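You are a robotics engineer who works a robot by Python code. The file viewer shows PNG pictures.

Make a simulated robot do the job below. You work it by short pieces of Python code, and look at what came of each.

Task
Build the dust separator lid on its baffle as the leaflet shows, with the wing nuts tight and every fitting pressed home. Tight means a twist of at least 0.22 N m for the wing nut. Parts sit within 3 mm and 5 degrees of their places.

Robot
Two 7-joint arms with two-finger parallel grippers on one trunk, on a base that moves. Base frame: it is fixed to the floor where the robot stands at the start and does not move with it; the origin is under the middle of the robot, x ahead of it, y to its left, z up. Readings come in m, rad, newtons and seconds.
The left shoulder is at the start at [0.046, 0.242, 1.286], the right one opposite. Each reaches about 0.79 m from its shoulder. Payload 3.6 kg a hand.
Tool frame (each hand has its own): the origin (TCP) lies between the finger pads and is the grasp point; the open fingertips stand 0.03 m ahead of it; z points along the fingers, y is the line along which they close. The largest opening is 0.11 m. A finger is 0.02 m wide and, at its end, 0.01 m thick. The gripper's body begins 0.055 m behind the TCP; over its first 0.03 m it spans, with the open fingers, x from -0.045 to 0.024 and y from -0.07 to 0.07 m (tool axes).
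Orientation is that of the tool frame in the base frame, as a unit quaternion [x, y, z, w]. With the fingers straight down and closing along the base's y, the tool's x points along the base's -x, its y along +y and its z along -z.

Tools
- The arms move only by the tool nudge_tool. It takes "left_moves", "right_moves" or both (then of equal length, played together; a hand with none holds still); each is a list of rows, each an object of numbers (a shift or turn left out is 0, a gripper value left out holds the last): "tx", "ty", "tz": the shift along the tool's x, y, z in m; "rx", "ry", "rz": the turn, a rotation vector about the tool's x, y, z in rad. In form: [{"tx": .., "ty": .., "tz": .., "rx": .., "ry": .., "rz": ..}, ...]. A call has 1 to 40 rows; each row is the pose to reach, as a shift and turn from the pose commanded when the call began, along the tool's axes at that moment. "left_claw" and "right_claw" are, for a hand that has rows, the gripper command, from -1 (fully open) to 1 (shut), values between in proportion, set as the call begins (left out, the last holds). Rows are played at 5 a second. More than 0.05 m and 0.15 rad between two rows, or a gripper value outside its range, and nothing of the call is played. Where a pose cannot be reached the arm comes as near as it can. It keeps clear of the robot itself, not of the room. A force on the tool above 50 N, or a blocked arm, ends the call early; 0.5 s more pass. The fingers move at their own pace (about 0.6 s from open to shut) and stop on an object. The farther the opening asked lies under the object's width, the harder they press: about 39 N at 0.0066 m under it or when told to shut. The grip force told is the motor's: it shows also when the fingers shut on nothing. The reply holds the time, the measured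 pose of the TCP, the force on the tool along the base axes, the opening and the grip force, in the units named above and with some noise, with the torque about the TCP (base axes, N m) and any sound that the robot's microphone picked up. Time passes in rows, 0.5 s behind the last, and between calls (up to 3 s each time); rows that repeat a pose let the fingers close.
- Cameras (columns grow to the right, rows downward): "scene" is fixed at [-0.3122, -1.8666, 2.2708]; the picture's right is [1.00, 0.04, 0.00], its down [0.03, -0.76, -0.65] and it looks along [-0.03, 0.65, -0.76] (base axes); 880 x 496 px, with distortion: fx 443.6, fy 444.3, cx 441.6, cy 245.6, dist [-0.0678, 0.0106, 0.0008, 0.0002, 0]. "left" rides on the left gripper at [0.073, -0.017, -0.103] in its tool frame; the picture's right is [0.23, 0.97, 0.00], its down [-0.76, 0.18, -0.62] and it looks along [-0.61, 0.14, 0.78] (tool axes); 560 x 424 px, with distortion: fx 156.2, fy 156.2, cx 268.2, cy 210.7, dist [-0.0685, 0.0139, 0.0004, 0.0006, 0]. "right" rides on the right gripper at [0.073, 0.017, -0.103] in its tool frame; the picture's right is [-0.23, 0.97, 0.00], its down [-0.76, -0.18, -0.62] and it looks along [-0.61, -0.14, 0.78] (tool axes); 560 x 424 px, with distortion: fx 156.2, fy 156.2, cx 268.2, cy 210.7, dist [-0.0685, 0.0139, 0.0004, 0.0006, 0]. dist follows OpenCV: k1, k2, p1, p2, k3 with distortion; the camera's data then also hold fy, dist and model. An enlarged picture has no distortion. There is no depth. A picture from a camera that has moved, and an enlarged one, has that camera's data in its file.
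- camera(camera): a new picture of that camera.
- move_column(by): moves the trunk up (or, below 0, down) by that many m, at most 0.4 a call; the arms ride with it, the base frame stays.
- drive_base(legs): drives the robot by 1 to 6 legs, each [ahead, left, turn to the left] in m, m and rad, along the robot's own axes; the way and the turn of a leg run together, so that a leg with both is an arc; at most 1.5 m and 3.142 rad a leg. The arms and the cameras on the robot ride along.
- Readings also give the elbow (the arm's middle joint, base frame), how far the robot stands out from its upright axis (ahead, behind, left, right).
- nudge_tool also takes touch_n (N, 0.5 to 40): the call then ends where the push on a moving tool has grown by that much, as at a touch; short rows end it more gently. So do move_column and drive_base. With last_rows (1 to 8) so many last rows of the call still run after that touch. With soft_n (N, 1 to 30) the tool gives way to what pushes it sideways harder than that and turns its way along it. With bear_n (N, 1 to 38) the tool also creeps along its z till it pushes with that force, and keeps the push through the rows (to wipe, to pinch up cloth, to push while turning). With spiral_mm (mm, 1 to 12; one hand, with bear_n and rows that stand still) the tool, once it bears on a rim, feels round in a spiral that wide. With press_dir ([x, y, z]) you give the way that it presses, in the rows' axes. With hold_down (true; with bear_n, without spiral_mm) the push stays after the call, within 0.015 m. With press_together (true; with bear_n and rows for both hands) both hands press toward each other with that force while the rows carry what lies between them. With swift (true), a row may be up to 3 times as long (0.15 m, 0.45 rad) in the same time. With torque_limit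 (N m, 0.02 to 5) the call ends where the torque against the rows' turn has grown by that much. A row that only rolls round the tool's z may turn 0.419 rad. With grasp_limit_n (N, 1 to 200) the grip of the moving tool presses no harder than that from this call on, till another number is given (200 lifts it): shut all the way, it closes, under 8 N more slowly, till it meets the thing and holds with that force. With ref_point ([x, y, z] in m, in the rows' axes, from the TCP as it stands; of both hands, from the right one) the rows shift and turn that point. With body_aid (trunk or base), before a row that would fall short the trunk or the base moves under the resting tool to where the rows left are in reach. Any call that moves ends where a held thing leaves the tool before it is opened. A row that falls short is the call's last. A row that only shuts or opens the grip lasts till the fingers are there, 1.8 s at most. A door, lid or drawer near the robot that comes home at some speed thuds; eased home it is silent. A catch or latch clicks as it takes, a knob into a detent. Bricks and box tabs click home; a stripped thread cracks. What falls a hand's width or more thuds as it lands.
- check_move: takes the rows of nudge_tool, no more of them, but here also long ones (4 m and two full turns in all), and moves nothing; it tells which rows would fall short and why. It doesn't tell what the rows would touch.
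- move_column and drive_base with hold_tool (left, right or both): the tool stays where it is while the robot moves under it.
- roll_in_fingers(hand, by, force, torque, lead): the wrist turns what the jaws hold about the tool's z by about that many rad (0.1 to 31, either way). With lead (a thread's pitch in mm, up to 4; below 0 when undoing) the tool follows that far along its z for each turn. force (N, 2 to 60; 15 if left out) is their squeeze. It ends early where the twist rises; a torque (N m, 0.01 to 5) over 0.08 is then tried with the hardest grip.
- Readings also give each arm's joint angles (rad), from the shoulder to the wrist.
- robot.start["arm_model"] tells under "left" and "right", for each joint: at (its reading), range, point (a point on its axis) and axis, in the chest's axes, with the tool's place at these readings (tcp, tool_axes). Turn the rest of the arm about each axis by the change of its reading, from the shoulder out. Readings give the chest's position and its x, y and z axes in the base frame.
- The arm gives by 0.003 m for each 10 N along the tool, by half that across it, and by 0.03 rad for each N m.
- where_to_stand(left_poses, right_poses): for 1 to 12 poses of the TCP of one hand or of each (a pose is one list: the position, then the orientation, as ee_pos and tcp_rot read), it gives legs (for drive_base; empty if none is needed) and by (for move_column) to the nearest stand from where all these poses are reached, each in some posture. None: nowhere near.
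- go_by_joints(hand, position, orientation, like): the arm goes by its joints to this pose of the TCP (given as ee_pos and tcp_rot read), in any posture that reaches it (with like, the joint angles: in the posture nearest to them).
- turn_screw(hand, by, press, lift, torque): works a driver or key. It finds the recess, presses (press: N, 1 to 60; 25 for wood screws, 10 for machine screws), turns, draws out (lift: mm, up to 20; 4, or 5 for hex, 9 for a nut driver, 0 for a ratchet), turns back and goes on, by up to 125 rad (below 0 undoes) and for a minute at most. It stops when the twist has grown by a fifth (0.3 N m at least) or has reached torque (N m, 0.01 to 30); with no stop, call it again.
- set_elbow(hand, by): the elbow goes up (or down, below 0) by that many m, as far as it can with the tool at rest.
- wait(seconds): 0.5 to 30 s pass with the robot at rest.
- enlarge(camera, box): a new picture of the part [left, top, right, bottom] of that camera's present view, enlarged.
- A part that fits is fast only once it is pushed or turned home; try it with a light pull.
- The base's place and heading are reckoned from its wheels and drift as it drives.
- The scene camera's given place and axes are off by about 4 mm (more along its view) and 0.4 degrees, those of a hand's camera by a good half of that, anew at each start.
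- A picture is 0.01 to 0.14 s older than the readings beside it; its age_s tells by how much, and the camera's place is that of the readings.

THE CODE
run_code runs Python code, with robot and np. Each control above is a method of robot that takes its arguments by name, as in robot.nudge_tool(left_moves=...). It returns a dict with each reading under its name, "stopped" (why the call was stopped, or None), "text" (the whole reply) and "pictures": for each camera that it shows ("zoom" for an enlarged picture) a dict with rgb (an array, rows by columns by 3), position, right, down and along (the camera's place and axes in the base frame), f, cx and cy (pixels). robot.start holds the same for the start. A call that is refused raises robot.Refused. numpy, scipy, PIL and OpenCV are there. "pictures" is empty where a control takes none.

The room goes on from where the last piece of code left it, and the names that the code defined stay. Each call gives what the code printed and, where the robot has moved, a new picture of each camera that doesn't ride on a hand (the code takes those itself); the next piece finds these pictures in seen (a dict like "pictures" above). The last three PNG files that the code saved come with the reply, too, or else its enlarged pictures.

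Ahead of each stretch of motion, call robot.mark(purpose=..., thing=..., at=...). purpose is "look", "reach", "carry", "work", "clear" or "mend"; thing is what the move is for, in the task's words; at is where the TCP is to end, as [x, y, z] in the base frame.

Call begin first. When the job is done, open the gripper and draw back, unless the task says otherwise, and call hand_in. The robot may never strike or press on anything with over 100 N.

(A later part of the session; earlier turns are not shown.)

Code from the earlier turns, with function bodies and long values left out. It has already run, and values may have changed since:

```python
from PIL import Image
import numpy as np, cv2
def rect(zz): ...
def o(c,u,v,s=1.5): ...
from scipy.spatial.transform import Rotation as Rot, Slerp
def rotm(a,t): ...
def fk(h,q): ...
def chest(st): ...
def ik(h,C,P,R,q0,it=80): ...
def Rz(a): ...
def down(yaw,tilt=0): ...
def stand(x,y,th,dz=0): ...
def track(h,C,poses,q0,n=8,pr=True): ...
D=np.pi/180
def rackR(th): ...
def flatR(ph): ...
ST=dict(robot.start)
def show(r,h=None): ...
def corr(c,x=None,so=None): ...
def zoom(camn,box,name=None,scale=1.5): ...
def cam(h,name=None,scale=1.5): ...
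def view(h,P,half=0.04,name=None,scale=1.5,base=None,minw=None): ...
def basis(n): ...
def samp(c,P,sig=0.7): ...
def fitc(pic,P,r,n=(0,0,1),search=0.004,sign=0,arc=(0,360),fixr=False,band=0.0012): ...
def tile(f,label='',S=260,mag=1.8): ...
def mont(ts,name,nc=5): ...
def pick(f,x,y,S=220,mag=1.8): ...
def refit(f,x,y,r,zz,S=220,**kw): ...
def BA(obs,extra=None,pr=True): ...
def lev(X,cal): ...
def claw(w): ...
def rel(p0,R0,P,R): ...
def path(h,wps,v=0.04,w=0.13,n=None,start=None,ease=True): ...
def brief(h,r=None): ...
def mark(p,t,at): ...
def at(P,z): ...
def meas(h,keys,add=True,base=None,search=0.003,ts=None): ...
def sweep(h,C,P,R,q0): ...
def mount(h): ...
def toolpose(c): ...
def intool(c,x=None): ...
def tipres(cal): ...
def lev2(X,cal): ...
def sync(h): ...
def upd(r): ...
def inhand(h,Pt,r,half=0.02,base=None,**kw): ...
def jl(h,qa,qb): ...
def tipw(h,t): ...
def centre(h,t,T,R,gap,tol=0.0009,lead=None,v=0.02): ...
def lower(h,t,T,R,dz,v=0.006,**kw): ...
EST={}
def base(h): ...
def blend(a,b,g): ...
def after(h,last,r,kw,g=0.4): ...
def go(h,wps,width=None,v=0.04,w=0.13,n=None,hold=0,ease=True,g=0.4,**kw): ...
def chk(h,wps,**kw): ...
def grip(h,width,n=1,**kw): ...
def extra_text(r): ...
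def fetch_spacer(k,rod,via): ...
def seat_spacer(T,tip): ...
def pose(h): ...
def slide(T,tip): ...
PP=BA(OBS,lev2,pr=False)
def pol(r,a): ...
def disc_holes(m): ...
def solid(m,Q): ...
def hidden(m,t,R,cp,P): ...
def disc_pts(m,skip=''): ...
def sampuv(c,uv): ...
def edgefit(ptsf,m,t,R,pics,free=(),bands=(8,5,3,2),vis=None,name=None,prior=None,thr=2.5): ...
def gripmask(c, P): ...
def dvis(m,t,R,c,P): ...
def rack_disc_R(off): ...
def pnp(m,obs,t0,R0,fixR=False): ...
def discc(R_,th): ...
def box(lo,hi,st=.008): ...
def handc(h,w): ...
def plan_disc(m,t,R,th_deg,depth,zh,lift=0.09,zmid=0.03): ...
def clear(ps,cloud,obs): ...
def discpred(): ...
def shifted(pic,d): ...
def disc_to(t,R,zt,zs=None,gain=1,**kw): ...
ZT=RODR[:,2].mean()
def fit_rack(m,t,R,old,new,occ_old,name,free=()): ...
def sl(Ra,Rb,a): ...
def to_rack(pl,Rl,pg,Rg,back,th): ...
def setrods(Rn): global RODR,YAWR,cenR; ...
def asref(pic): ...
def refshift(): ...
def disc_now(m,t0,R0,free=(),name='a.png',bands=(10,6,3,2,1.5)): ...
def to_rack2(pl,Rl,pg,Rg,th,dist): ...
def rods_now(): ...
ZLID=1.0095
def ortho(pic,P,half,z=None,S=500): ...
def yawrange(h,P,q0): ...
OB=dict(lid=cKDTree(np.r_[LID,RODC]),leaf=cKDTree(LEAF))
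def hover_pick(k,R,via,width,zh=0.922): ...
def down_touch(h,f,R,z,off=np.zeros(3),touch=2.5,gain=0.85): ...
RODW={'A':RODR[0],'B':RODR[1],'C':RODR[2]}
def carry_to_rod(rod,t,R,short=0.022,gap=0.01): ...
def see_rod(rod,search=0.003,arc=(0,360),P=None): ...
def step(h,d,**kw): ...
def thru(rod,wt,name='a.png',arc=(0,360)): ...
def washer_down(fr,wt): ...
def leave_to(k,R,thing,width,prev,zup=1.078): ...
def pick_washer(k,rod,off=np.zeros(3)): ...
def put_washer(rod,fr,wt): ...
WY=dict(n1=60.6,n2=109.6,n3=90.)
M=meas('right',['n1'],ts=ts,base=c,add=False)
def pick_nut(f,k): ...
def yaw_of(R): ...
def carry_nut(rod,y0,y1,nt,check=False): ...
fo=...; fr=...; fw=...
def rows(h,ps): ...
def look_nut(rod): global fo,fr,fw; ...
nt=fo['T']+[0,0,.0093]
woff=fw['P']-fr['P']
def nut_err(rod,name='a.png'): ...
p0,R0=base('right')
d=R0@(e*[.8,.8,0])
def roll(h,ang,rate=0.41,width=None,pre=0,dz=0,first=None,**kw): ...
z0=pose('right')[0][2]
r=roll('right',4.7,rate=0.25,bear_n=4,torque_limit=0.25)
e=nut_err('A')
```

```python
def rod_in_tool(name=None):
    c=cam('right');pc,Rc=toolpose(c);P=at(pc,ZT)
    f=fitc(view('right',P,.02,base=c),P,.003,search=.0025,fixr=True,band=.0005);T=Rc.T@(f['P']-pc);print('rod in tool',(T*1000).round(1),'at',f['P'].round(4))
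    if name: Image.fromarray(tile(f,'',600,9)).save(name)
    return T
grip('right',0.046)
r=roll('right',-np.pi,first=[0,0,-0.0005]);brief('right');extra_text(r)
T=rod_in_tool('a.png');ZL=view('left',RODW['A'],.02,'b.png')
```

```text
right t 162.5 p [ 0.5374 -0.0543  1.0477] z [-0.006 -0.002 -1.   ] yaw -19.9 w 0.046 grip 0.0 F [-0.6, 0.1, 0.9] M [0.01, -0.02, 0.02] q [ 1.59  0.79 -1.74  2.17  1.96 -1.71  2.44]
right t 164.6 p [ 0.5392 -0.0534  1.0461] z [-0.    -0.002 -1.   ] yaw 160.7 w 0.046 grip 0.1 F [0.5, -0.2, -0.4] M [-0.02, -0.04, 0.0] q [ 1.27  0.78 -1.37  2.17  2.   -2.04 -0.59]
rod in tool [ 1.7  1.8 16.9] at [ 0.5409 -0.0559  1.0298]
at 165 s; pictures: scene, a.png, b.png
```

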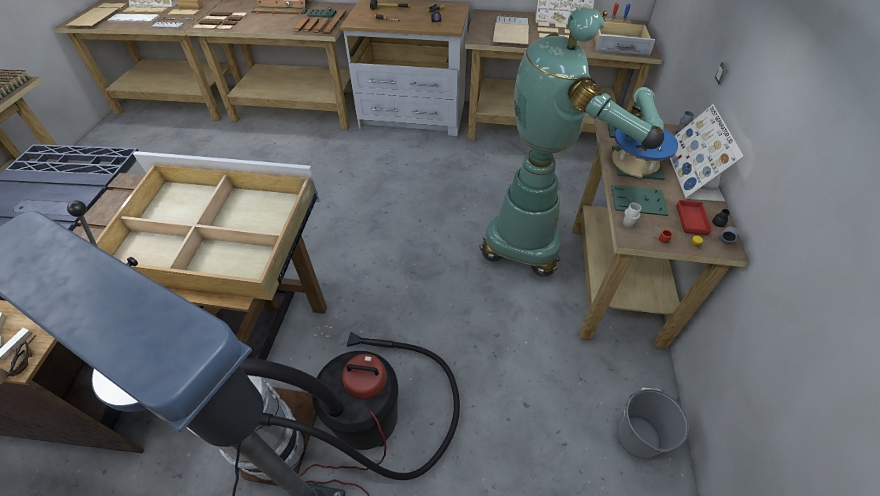

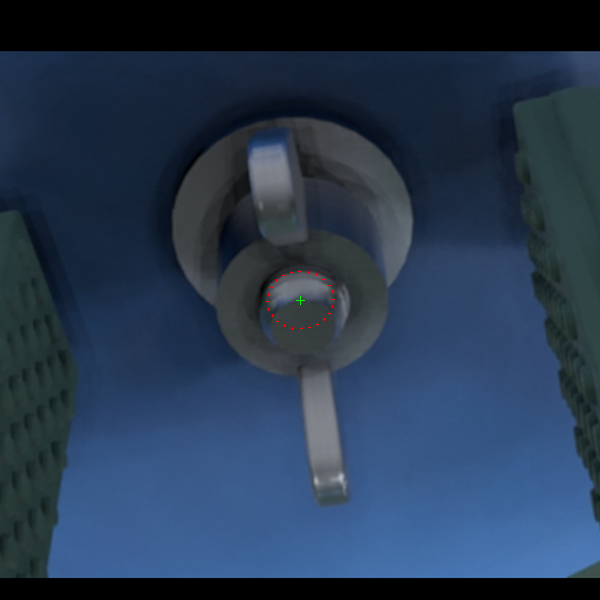

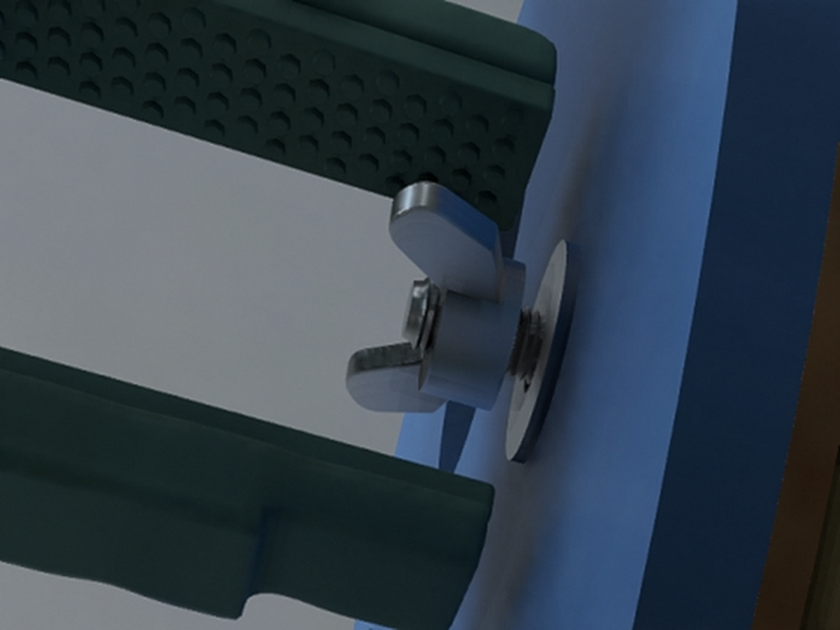

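```python
def nut_in_tool(name=None,zhub=1.023):
    c=cam('right');pc,Rc=toolpose(c);a0=np.degrees(np.arctan2(Rc[1,0],Rc[0,0]));z_=view('right',at(pc,1.018),.02,base=c)
    f=fitc(z_,at(pc,ZLID+.002),.012,search=.0035,fixr=True,arc=(a0-100,a0+100),band=.0006)
    g=fitc(z_,at(f['P'],ZT),.003,search=.0007,fixr=True,band=.0004)
    T=Rc.T@(f['P']-pc);T2=Rc.T@(g['P']-pc);print('  washer in tool',(T*1000).round(1),'rod',(T2*1000).round(1))
    if name: mont([tile(f,'',500,2.2),tile(g,'',500,8)],name)
    return 0.5*(T+T2)*[1,1,0]
def say(tag):
    p=np.array(ST['right_ee_pos']);R=Rot.from_quat(ST['right_tcp_rot']).as_matrix()
    print(tag,'t',ST['time_s'],'z',p[2],'yaw %.0f'%yaw_of(R),'w',ST['right_width'],'grip',ST['right_finger_force'],'F',ST['right_wrist_force'],'M',ST['right_moment'],'j7',ST['right_joint angles'][6])
def stroke(ang,T,limit=0.12,glim=25,rate=0.3):
    r=roll('right',1e-6,first=T*.8,pre=0,width=0.022) if np.linalg.norm(T)>0.0008 else None
    r=upd(robot.nudge_tool(right_moves=[{}],right_claw=1,grasp_limit_n=glim));say(' shut')
    r=roll('right',ang,rate=rate,dz=0.00125*ang/2/np.pi,torque_limit=limit);say(' turned');extra_text(r);return r
T=nut_in_tool('a.png')
r=stroke(140*D,T)
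ZL=view('left',RODW['A'],.02,'b.png')
```

```text
washer in tool [-0.9  0.7 35.2] rod [-1.1  1.4 16.9]
 shut t 166.3 z 1.0463 yaw 161 w 0.0148 grip 25.1 F [-0.8, -0.3, 0.4] M [-0.01, 0.01, 0.01] j7 -0.592
 turned t 168.5 z 1.0462 yaw 20 w 0.0148 grip 24.9 F [0.8, -3.1, 0.4] M [0.01, 0.01, 0.02] j7 1.761
at 169 s; pictures: scene, a.png, b.png
```

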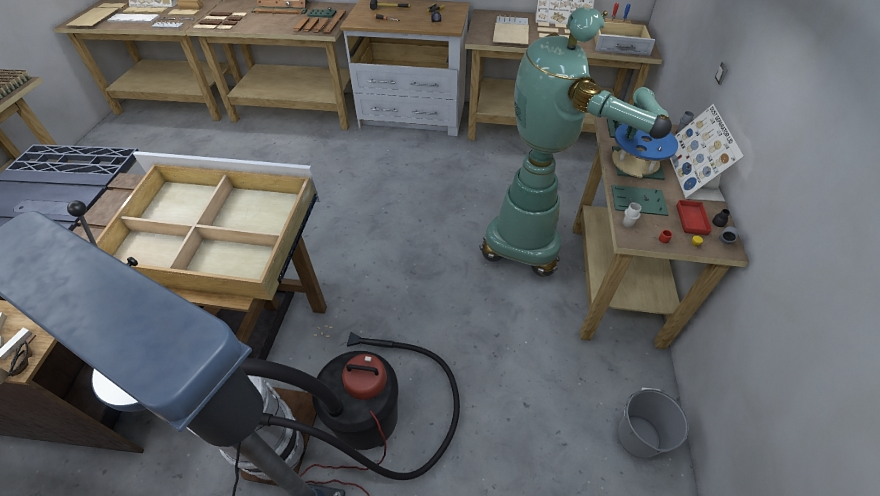

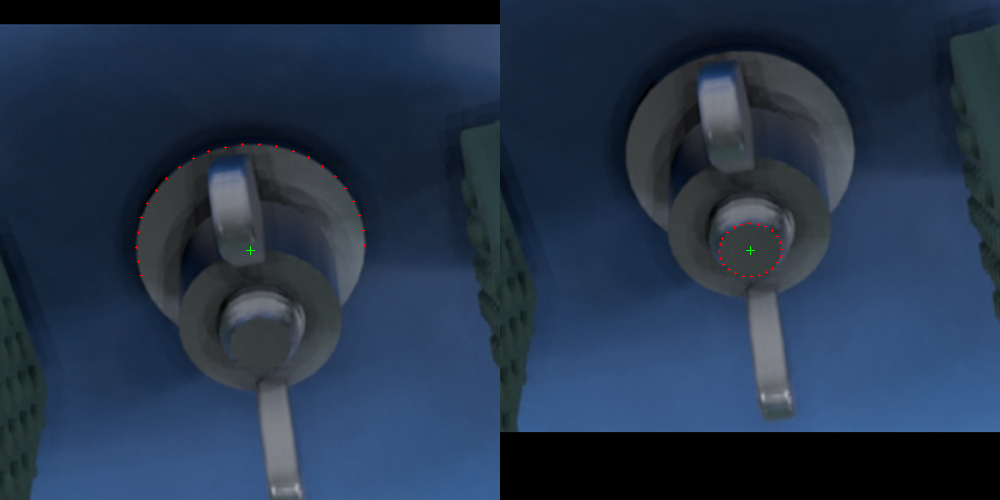

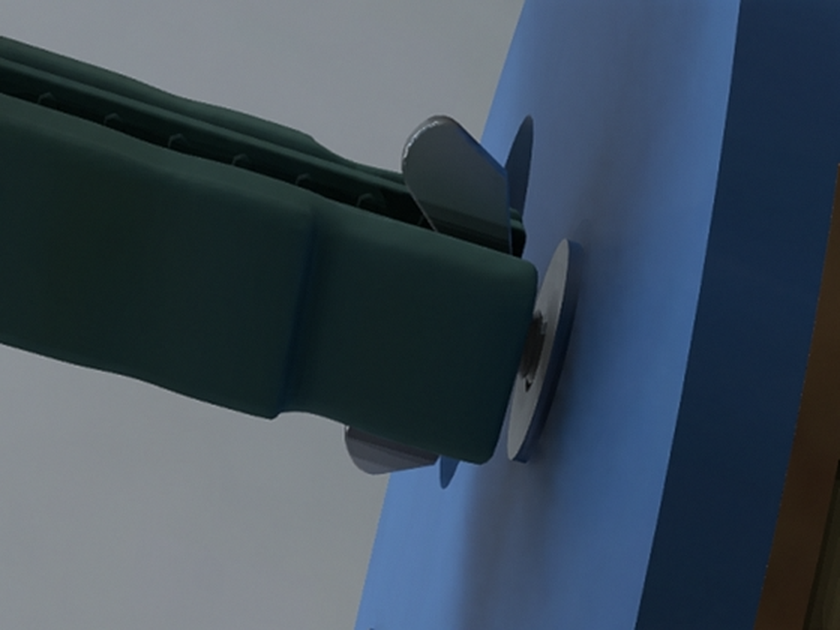

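```python
def back(ang=np.pi):
    z=pose('right')[0][2];up=max(0,1.0445-z)
    r=roll('right',-ang,width=0.046,pre=2,first=[0,0,-up]);extra_text(r)
def run_down(nmax,shots=None):
    for i in range(nmax):
        back();T=nut_in_tool('a.png')
        if shots is not None: shots.append(cv2.resize(view('left',at(pose('right')[0],1.02),.02,minw=24)['rgb'],(420,315)))
        if np.linalg.norm(T)>0.004: print('odd');return False
        r=stroke(np.pi,T,rate=0.35)
        if r.get('stopped'): return True
    return False
shots=[];hit=run_down(4,shots);mont(shots,'b.png',4)
```

```text
washer in tool [ 0.7  0.1 34.6] rod [ 0.2  0.5 16.2]
 shut t 173.0 z 1.0474 yaw -159 w 0.0151 grip 22.8 F [1.0, -0.1, 1.8] M [-0.02, 0.01, 0.03] j7 -1.258
 turned t 175.2 z 1.0471 yaw 21 w 0.0151 grip 22.3 F [-3.2, -2.0, 1.7] M [-0.02, 0.01, 0.01] j7 1.758
  washer in tool [ 0.4  0.3 35.2] rod [-0.1  0.6 16.9]
 shut t 179.8 z 1.0455 yaw -159 w 0.015 grip 25.5 F [1.1, -2.2, 0.3] M [-0.01, -0.03, 0.04] j7 -1.26
 turned t 181.9 z 1.0454 yaw 21 w 0.015 grip 25.6 F [-0.8, -2.2, 1.6] M [-0.11, -0.04, 0.03] j7 1.758
  washer in tool [-0.1  0.6 33.7] rod [-0.5  0.9 15.3]
 shut t 186.3 z 1.0455 yaw -159 w 0.0151 grip 25.0 F [1.3, -3.6, 2.2] M [0.03, 0.0, 0.03] j7 -1.265
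 turned t 188.5 z 1.0448 yaw 21 w 0.015 grip 25.1 F [-1.6, -2.6, 1.4] M [-0.13, -0.01, 0.01] j7 1.752
  washer in tool [ 1.   0.3 32.3] rod [ 0.7  0.7 13.9]
 shut t 193.4 z 1.0454 yaw -159 w 0.015 grip 23.2 F [-0.9, -0.3, 0.2] M [0.05, 0.01, 0.03] j7 -1.274
 turned t 195.8 z 1.0438 yaw 21 w 0.015 grip 23.2 F [-2.2, -3.9, 0.4] M [-0.06, 0.12, 0.05] j7 1.758
at 196 s; pictures: scene, a.png, b.png
```

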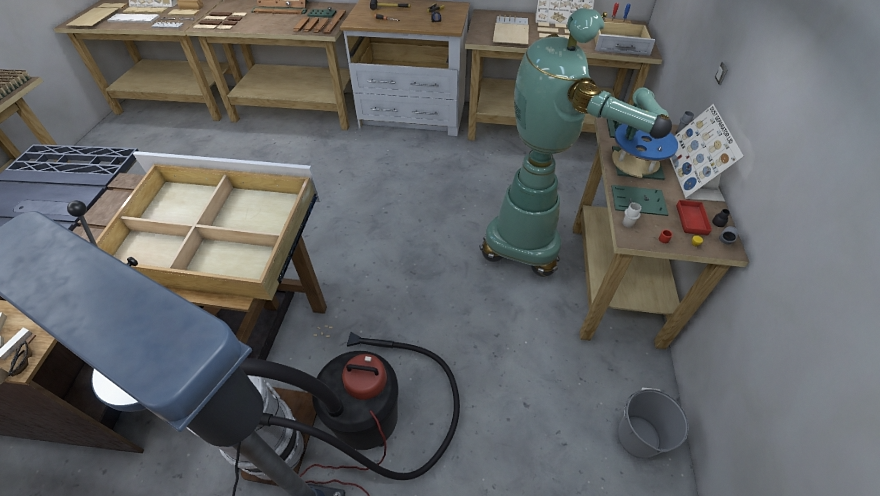

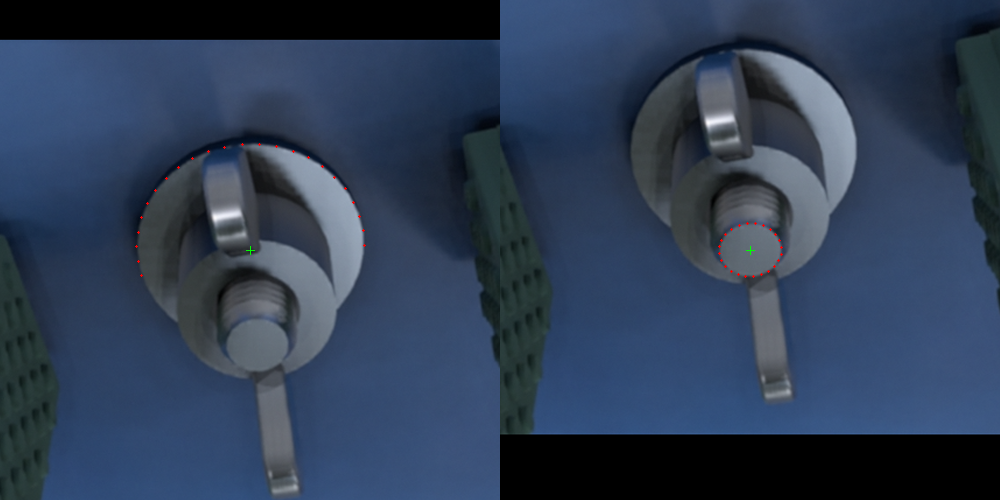

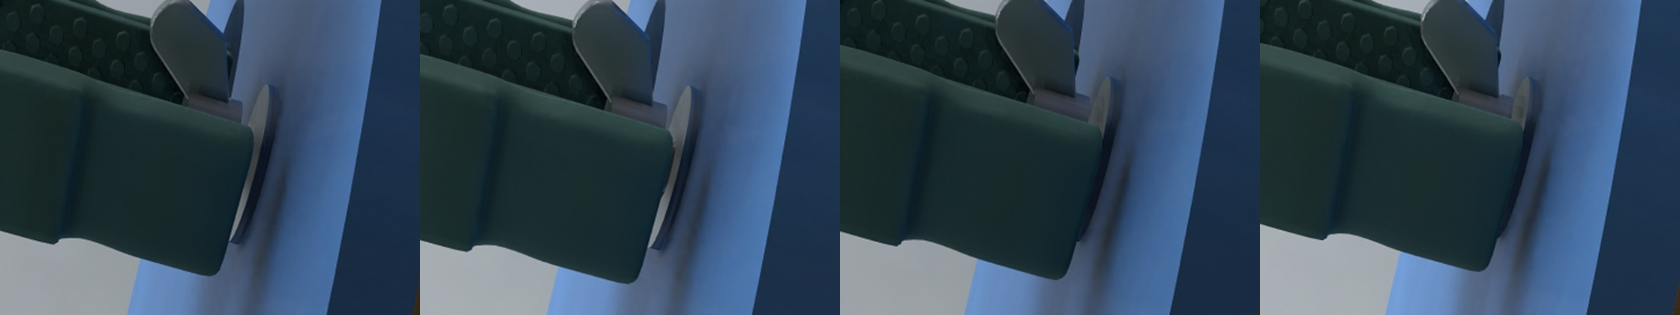

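```python
def run_down(nmax,rate=0.35):
    for i in range(nmax):
        back();T=nut_in_tool('a.png')
        if np.linalg.norm(T)>0.004: print('odd');return False
        r=stroke(np.pi,T,rate=rate)
        if r.get('stopped'): return True
    return False
hit=run_down(3,rate=0.25)
Z=zoom('right',[235,160,305,215],'b.png',1);ZL=view('left',RODW['A']-[0,0,.01],.02,'c.png')
```

```text
washer in tool [-1.  -0.3 33.9] rod [-1.5  0.1 15.6]
 shut t 200.0 z 1.0437 yaw -159 w 0.0149 grip 25.2 F [2.2, -1.2, 0.7] M [0.02, 0.0, 0.01] j7 -1.269
 turned t 203.1 z 1.0443 yaw 20 w 0.0149 grip 24.8 F [-1.2, 0.2, 0.0] M [-0.01, 0.07, 0.09] j7 1.756
  washer in tool [ 0.6 -0.  32.4] rod [ 0.4  0.3 14. ]
 shut t 207.4 z 1.0447 yaw -159 w 0.0148 grip 25.0 F [0.9, 0.1, 1.4] M [0.01, -0.01, 0.01] j7 -1.272
 turned t 210.5 z 1.0434 yaw 20 w 0.0148 grip 25.4 F [-0.7, -0.8, 0.9] M [0.0, 0.01, 0.05] j7 1.756
  washer in tool [-0.9 -0.7 33.9] rod [-1.3 -0.4 15.6]
 shut t 214.8 z 1.0457 yaw -159 w 0.0151 grip 25.4 F [-0.6, 0.2, 1.7] M [-0.03, -0.04, 0.05] j7 -1.267
 turned t 218.5 z 1.0453 yaw 50 w 0.0141 grip 22.6 F [2.0, -0.4, -0.5] M [0.01, -0.03, -0.06] j7 1.269
  >> ['stopped in row 12 (right hand): the torque grew by the amount asked; the commanded pose is now the measured one']
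at 219 s; pictures: scene, a.png, b.png, c.png
```

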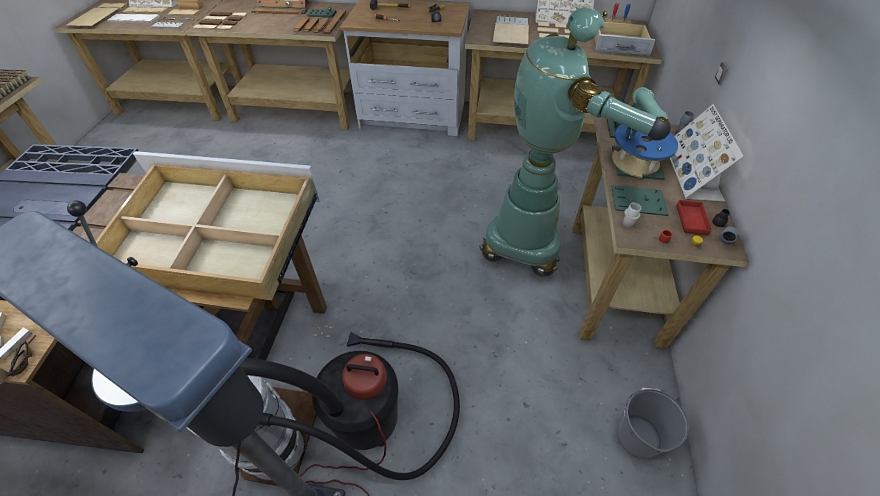

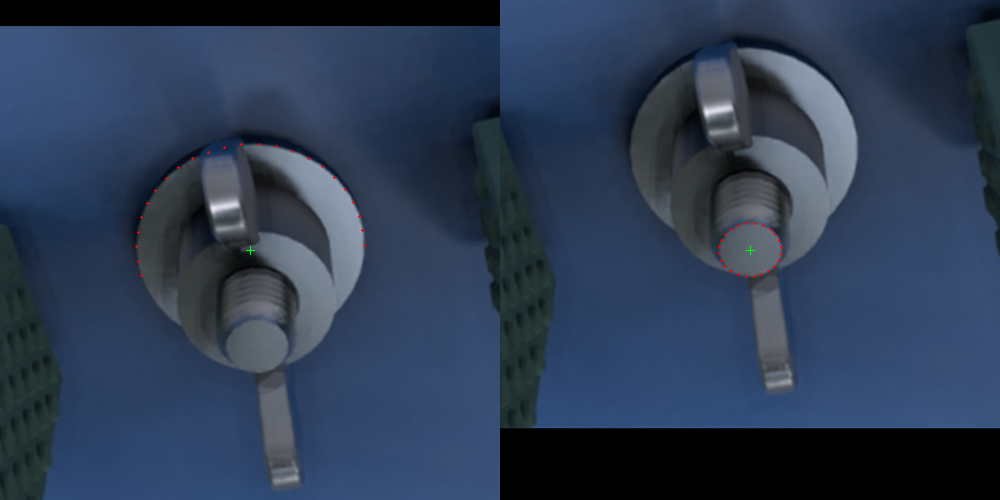

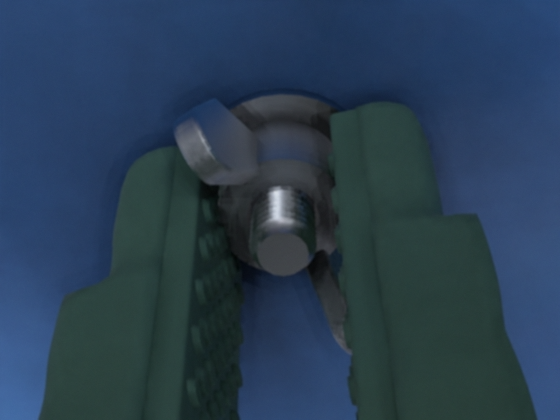

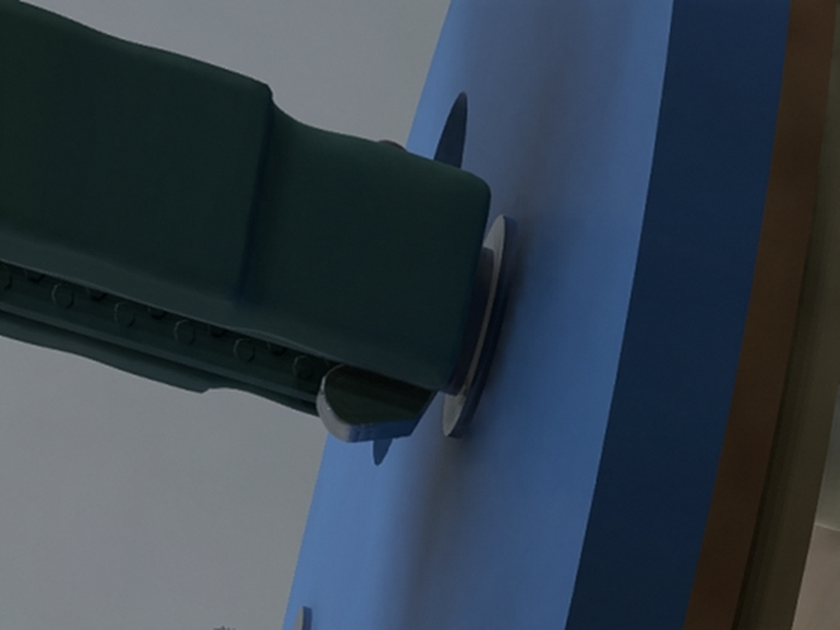

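```python
def wing_angle(name=None):
    c=cam('right');pc,Rc=toolpose(c);z_=view('right',at(pc,1.02),.025,base=c)
    return ortho(z_,at(pc,1.029),.028,S=420)
im0=wing_angle()
def tighten(step_=0.2,target=0.31,nmax=6):
    for i in range(nmax):
        rs=[dict(rz=step_*(j+1)/3) for j in range(3)]+[dict(rz=step_)]*2
        p0,R0=base('right')
        r=upd(robot.nudge_tool(right_moves=rs,right_claw=1,grasp_limit_n=200,torque_limit=0.45));say(' tight');extra_text(r)
        EST['right']=pose('right') if r.get('stopped') else (p0,R0@Rz(step_))
        if r.get('stopped') or ST['right_moment'][2]>=target: return r
r=tighten(0.12,nmax=2)
im1=wing_angle();mont([im0,im1],'a.png');print(r['text'] if r else ST['text'])
```

```text
tight t 219.6 z 1.0453 yaw 43 w 0.0139 grip 38.4 F [-0.3, -0.4, -1.0] M [0.02, 0.0, 0.08] j7 1.379
 tight t 220.7 z 1.0453 yaw 36 w 0.0139 grip 39.6 F [-2.2, -1.6, 0.9] M [0.01, -0.01, 0.11] j7 1.491
time_s: 220.7
left_ee_pos: [0.5027, 0.1369, 1.0321]
left_tcp_rot: [-0.211, 0.691, -0.661, 0.203]
left_wrist_force: [0.4, 0.4, 1.1]
left_mean force: [-0.22, -0.38, -0.22]
left_moment: [0.0, 0.0, -0.01]
left_width: 0.0178
left_finger_force: 0.0
left_joint angles: [0.499, 0.824, -1.196, 2.086, 0.773, 0.066, 1.456]
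left_elbow: [0.2224, 0.5226, 1.0923]
right_ee_pos: [0.5373, -0.0538, 1.0453]
right_tcp_rot: [-0.313, 0.95, -0.002, 0.001]
right_wrist_force: [-2.2, -1.6, 0.9]
right_mean force: [-1.19, -0.85, 0.01]
right_moment: [0.01, -0.01, 0.11]
right_width: 0.0139
right_finger_force: 39.6
right_joint angles: [1.522, 0.794, -1.667, 2.18, 1.951, -1.78, 1.491]
right_elbow: [0.5087, -0.3384, 1.2692]
right joints allow a turn about the tool's z of: [1.571, -4.887]
trunk travel left (down, up): [-0.413, 0.35]
robot x, y, heading: [0.1562, 0.0496, 0.175]
stands out: [0.415, 0.301, 0.523, 0.508]
chest position: [0.1762, 0.052, 1.299]
chest axes: [[0.9823, 0.1753, -0.0656], [-0.1757, 0.9844, 0.0001], [0.0646, 0.0114, 0.9978]]
at 221 s; pictures: scene, a.png
```

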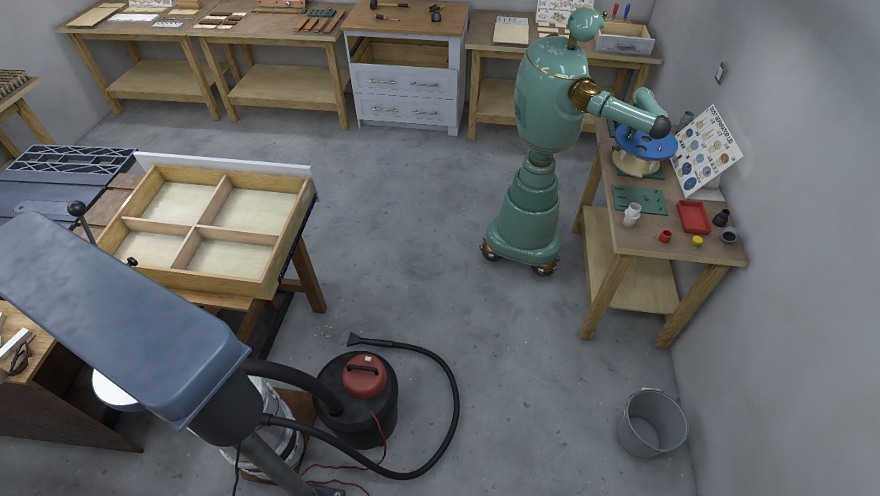

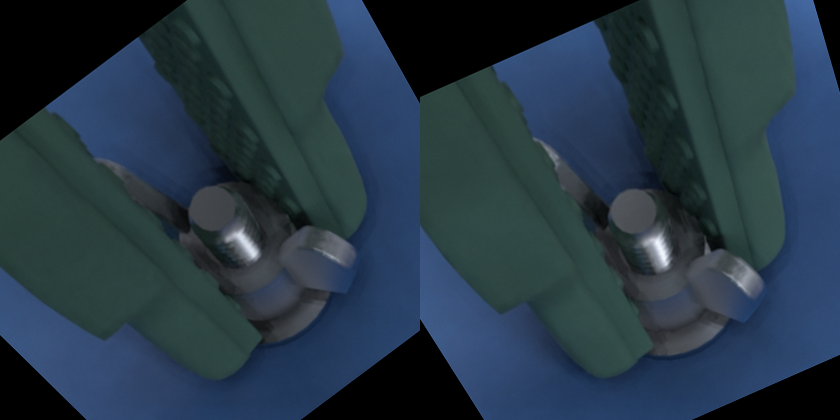

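```python
r=roll('right',1.1,rate=0.08,torque_limit=0.25);say(' tight');extra_text(r)
im2=wing_angle();mont([im1,im2],'a.png')
```

```text
tight t 224.2 z 1.0447 yaw -27 w 0.014 grip 38.2 F [1.2, -3.2, 0.3] M [-0.02, -0.02, 0.25] j7 2.557
at 224 s; pictures: scene, a.png
```

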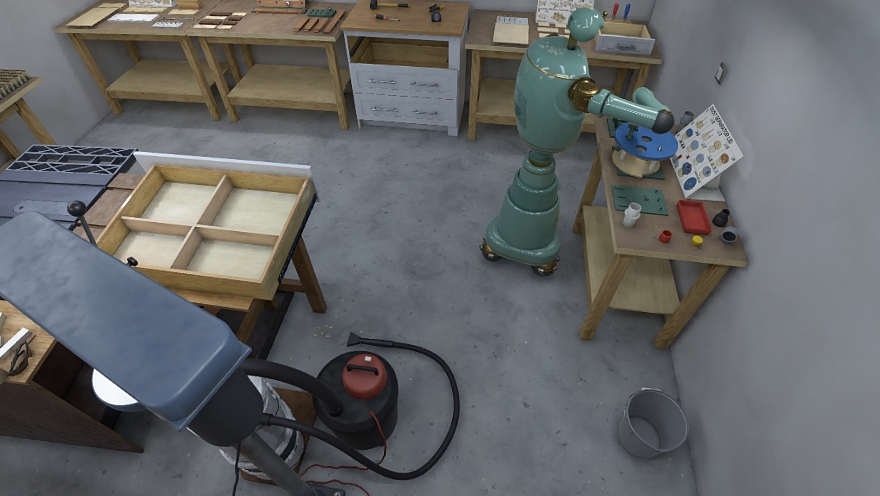

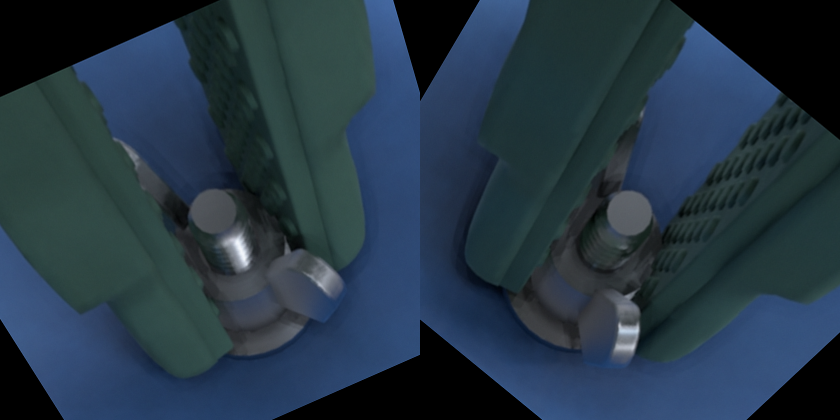

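```python
print([l for l in ST['text'].split('\n') if 'allow' in l and l.startswith('right')])
r=roll('right',0.38,rate=0.08,torque_limit=0.2);say(' tight');extra_text(r)
im3=wing_angle();mont([im2,im3],'a.png')
```

```text
["right joints allow a turn about the tool's z of: [0.524, -6.109]"]
 tight t 225.5 z 1.0446 yaw -48 w 0.0138 grip 39.3 F [1.2, -4.3, -1.4] M [-0.04, 0.02, 0.31] j7 2.932
at 225 s; pictures: scene, a.png
```

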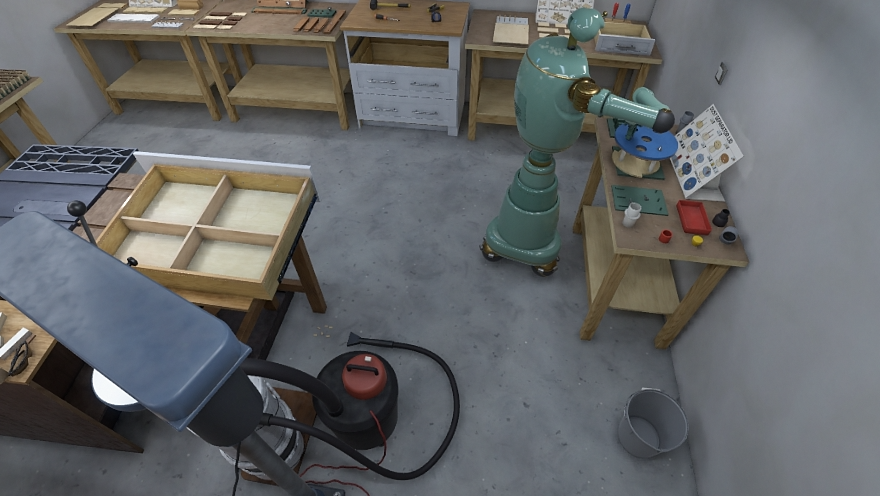

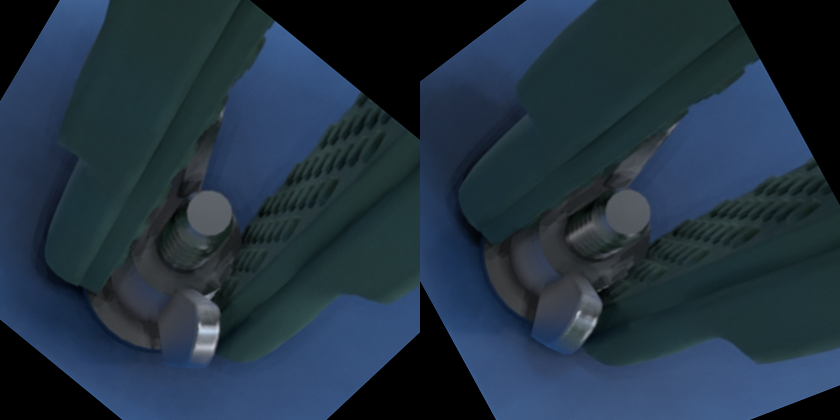

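```python
def fetch_nut(k,y0):
    global M
    p0,R0=base('right');y1=WY[k];ys=lambda a:down((y0+(y1-y0)*a)*D)
    mark('clear','wing nut',at(p0,1.08));grip('right',0.046,grasp_limit_n=200)
    mark('reach','wing nut',at(PP[k],.901));tg=at(PP[k],1.08)
    wp=[(at(p0,1.072),R0),(at(p0+(tg-p0)*.25,1.088),ys(.3)),(at(p0+(tg-p0)*.65,1.085),ys(.7)),(at(p0+(tg-p0)*.95,1.05),ys(.97)),(at(tg,.99),ys(1)),(at(tg,.925),ys(1))]
    ps=path('right',wp,start=base('right'));print(len(ps),'clear',clear(ps[2:],handc('right',.046),OB))
    go('right',wp,w=.14)
    c=cam('right');M=meas('right',[k],base=c,add=False)
    Image.fromarray(tile(M[k],'',500,7)).save('c.png')
def pick_nut(f,k):
    pc,Rc=toolpose(f['ob'][0]);p0,R0=base('right');d=at(f['P']-(pc+Rc[:,2]*.025),0)*.85;zc=pose('right')[0][2]
    go('right',[(at(p0+d,p0[2]-zc+.9008),R0)],v=0.009,g=0,width=0.028)
    zz=pose('right')[0][2];fi=inhand('right',[0,0,zz-PP[k][2]],.0043,search=.003)
    if abs(fi['T'][0])>0.0012 or abs(zz-.9005)>0.0014:
        step('right',[fi['T'][0]*.8,fi['T'][1]*.5,(zz-.9005)*.8],n=1,ease=False)
    grip('right',0,grasp_limit_n=25)
    zz=pose('right')[0][2];c=cam('right')
    fi=inhand('right',[0,0,zz-PP[k][2]],.0043,search=.003,base=c);fo=inhand('right',fi['T'],.008,search=.001,base=c)
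    Image.fromarray(tile(fi,'',500,7)).save('c.png')
    return fi,fo
fetch_nut('n2',-48)
fi,fo=pick_nut(M['n2'],'n2');nt=fo['T']+[0,0,.0093]
mark('carry','wing nut',at(RODW['B'],1.047))
if 0.013<ST['right_width']<0.017 and carry_nut('B',WY['n2'],240,nt): look_nut('B')
```

```text
right t 226.9 p [ 0.5373 -0.0544  1.0452] z [ 0.004 -0.007 -1.   ] yaw -48.3 w 0.0461 grip 0.1 F [0.3, -1.0, -0.1] M [0.0, -0.02, 0.03] q [ 1.66  0.78 -1.82  2.18  1.94 -1.65  2.93]
26 clear {'lid': 0.025, 'leaf': 0.16}
right t 232.4 p [ 0.5928 -0.3291  0.9255] z [-0.004  0.001 -1.   ] yaw 109.7 w 0.0461 grip 0.1 F [-1.0, 0.2, -0.9] M [0.0, 0.0, 0.0] q [ 1.11  1.35 -1.56  1.77  1.71 -1.31 -0.9 ]
right n2 [-2.4 -0.   0. ] 4.31 0.0
right t 233.4 p [ 0.5938 -0.3299  0.9013] z [-0.004  0.001 -1.   ] yaw 109.8 w 0.0282 grip 0.1 F [-0.5, 0.5, -0.2] M [-0.04, 0.02, 0.03] q [ 1.07  1.31 -1.57  1.72  1.67 -1.24 -0.93]
in hand [ 0.1  0.7 24.2] 4.34
right t 234.7 p [ 0.5945 -0.3297  0.9004] z [ 0.004  0.002 -1.   ] yaw 109.7 w 0.0151 grip 23.1 F [0.3, -0.1, 0.8] M [0.04, 0.02, -0.01] q [ 1.06  1.32 -1.57  1.72  1.66 -1.23 -0.93]
in hand [-0.  -0.  23.3] 4.33
in hand [-0.  -0.1 23.3] 7.98
19 clear {'lid': 0.029, 'leaf': 0.165, 'lh': 0.154}
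every row is in reach
right t 239.0 p [0.6823 0.0104 1.0723] z [ 0.005 -0.001 -1.   ] yaw -119.8 w 0.0151 grip 23.0 F [-0.3, 0.1, -0.2] M [0.01, -0.01, -0.05] q [ 1.4   0.46 -1.32  1.48  2.04 -2.08 -2.32]
["right joints allow a turn about the tool's z of: [5.934, -1.047]"]
rod [ 1.5 -1.1  0. ] in tool [12.6  1.8 42.4]
in hand [ 0.1 -0.1 23.3] 8.0
[  0.62563282   0.60647486 -18.34185794] 0.012029061240454693
at 239 s; pictures: scene, c.png, a.png, b.png
```

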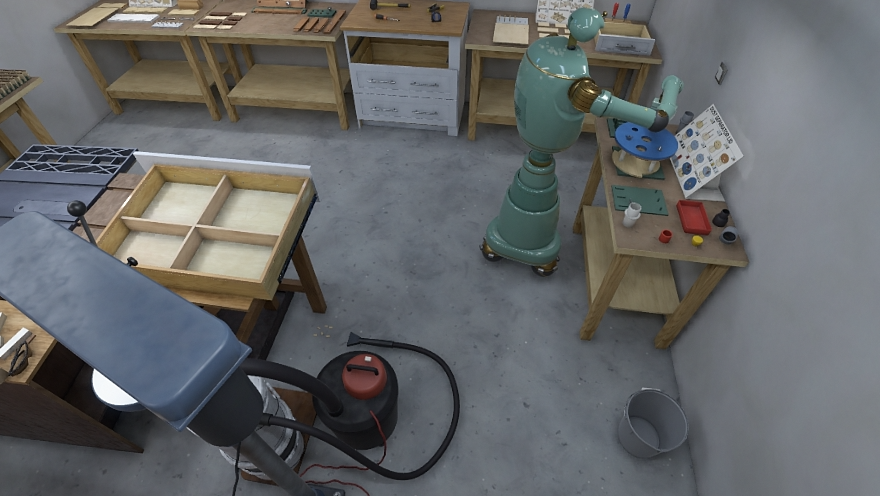

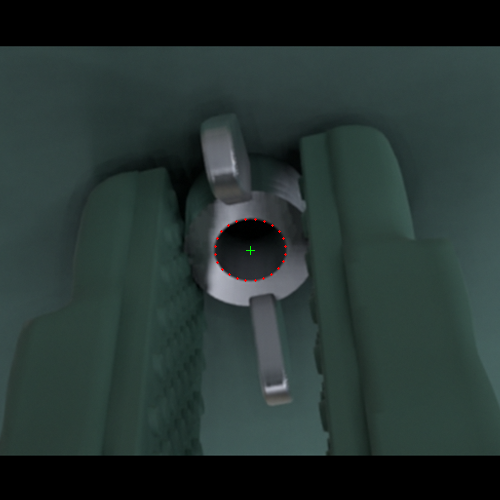

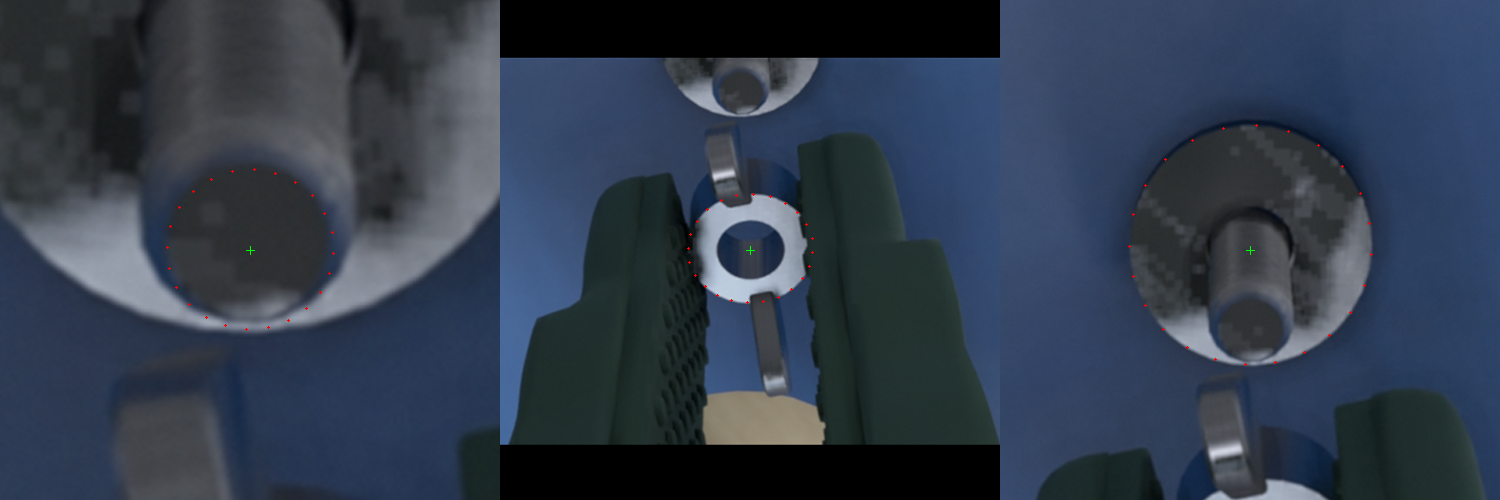

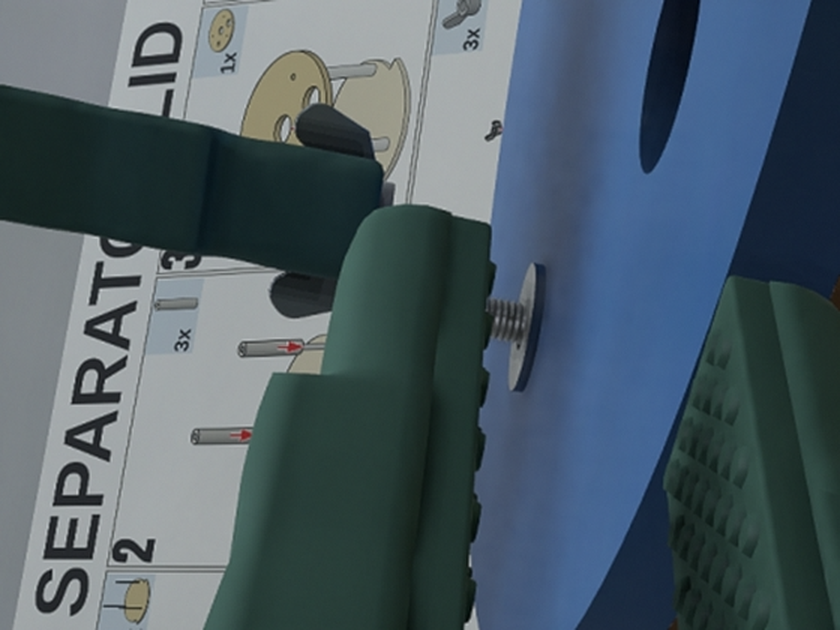

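```python
def start_nut(rod,ang):
    global nt,woff
    nt=fo['T']+[0,0,.0093];woff=fw['P']-fr['P']
    step('right',fr['T']-nt-[0,0,.002])
    e=nut_err(rod,None)
    if np.linalg.norm(e[:2])>0.0018:
        step('right',e*[.8,.8,0],n=1,ease=False);e=nut_err(rod,None)
    p0,R0=base('right');d=R0@(e*[.8,.8,0])
    r=go('right',[(p0+d-[0,0,.0008],R0),(p0+d-[0,0,.014],R0)],v=0.0025,ease=False,touch_n=3,g=0)
    e=nut_err(rod,None)
    if np.linalg.norm(e[:2])>0.0013: print('off');return False
    mark('work','wing nut',at(RODW[rod],1.044))
    z0=pose('right')[0][2]
    r=roll('right',ang,rate=0.25,bear_n=4,torque_limit=0.25);say(' first');extra_text(r)
    print('sank',z0-pose('right')[0][2],'nut bottom',tipw('right',nt)[2]);nut_err(rod,'a.png');return True
ok=start_nut('B',230*D)
```

```text
right t 239.9 p [0.6906 0.0196 1.0645] z [ 0.006 -0.001 -1.   ] yaw -119.8 w 0.0151 grip 23.0 F [0.8, 0.0, 0.1] M [0.03, 0.0, 0.02] q [ 1.38  0.41 -1.31  1.41  2.01 -2.07 -2.36]
rod - nut (tool mm) [ 0.4 -0.4  2.2]
right t 241.6 p [0.6905 0.0208 1.0515] z [ 0.006 -0.002 -1.   ] yaw -119.8 w 0.0151 grip 22.7 F [-1.4, -1.1, 0.5] M [0.0, 0.02, -0.02] q [ 1.35  0.4  -1.31  1.4   1.97 -2.05 -2.38]
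rod - nut (tool mm) [ -0.6  -0.  -11.3]
 first t 245.4 z 1.0487 yaw 10 w 0.0151 grip 22.3 F [-1.9, -0.6, 3.4] M [-0.03, -0.02, 0.02] j7 1.447
sank 0.002724991008055788 nut bottom 1.016190275375156
rod - nut (tool mm) [ -0.3  -0.2 -13.6]
at 245 s; pictures: scene, a.png
```

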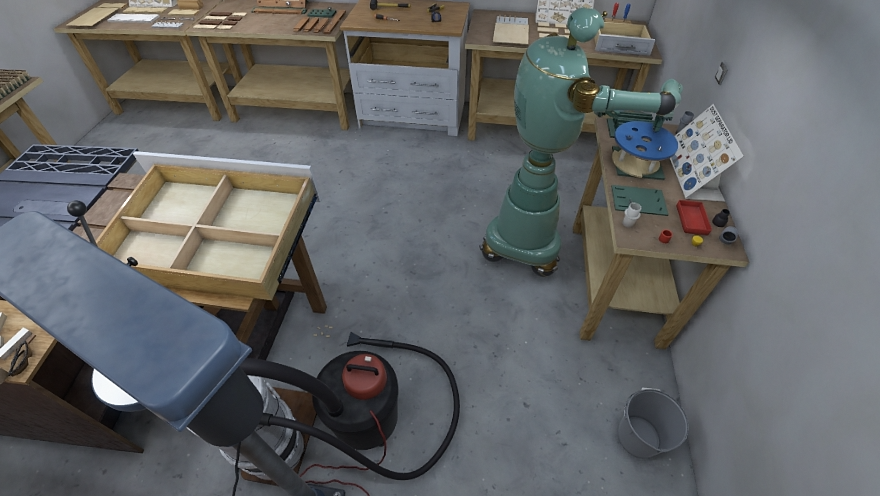

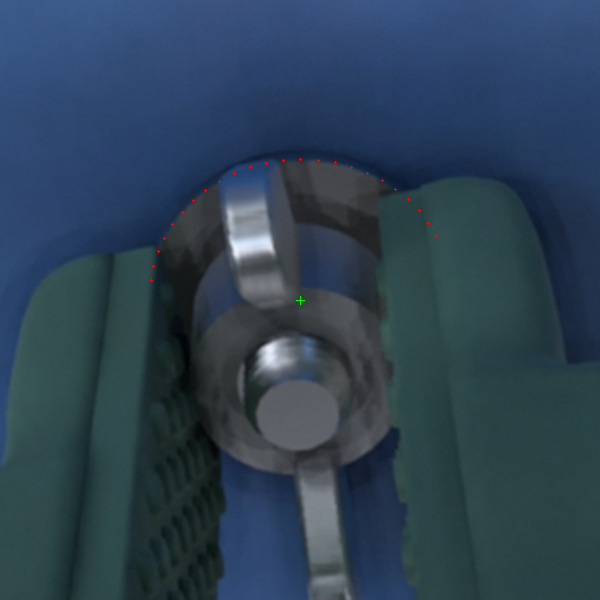

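```python
def back(ang=np.pi,zmin=1.0448,zmax=1.047):
    z=pose('right')[0][2];up=np.clip(z,zmin,zmax)-z
    r=roll('right',-ang,width=0.046,pre=1,first=[0,0,-up],grasp_limit_n=200);extra_text(r)
def fwd(ang,T,rate=0.35,limit=0.3,width=0.009):
    T=T*.8 if np.linalg.norm(T)>0.0005 else T*0
    r=roll('right',ang,rate=rate,width=width,pre=2,first=T,dz=0.00125*ang/2/np.pi,torque_limit=limit);say(' turned');extra_text(r);return r
def run_down(nmax,rate=0.35):
    for i in range(nmax):
        back();T=nut_in_tool('a.png')
        if np.linalg.norm(T)>0.004: print('odd');return False
        r=fwd(np.pi,T,rate=rate)
        if r.get('stopped') or ST['right_moment'][2]>0.105: return True
    return False
hit=run_down(7)
Z=zoom('right',[235,160,305,215],'b.png',1)
```

```text
washer in tool [-0.1 -0.1 32.7] rod [-0.7  0.2 14.4]
 turned t 250.8 z 1.0431 yaw 10 w 0.0145 grip 39.2 F [-4.8, -3.0, 1.6] M [-0.02, 0.07, 0.02] j7 1.442
  washer in tool [-0.2  0.3 33.2] rod [-0.8  0.6 14.9]
 turned t 255.8 z 1.0453 yaw 10 w 0.0146 grip 39.5 F [-1.7, -0.3, -0.6] M [-0.03, -0.05, 0.03] j7 1.443
  washer in tool [ 0.2 -0.  33.7] rod [-0.4  0.2 15.3]
 turned t 261.4 z 1.0445 yaw 10 w 0.0146 grip 38.9 F [-1.8, -0.8, 2.4] M [0.03, -0.05, 0.03] j7 1.45
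  washer in tool [ 0.4 -0.6 32.1] rod [-0.  -0.2 13.7]
 turned t 266.9 z 1.0435 yaw 10 w 0.0147 grip 38.9 F [-2.9, 0.3, 0.3] M [0.01, 0.0, 0.04] j7 1.44
  washer in tool [ 1.6 -0.4 33.4] rod [ 1.1 -0.  15.1]
 turned t 271.7 z 1.045 yaw 10 w 0.0145 grip 39.2 F [-3.4, -2.3, 0.7] M [-0.02, 0.14, 0.01] j7 1.447
  washer in tool [-0.8  0.3 33.4] rod [-1.3  0.7 15. ]
 turned t 278.1 z 1.0434 yaw 10 w 0.0146 grip 39.6 F [-4.5, -1.5, 0.0] M [-0.04, 0.13, 0.03] j7 1.457
  washer in tool [ 0.6 -0.3 33. ] rod [ 0.2 -0.  14.7]
 turned t 284.7 z 1.0442 yaw 10 w 0.0141 grip 23.7 F [1.8, 0.2, 1.2] M [0.02, -0.07, 0.05] j7 1.459
at 285 s; pictures: scene, a.png, b.png
```

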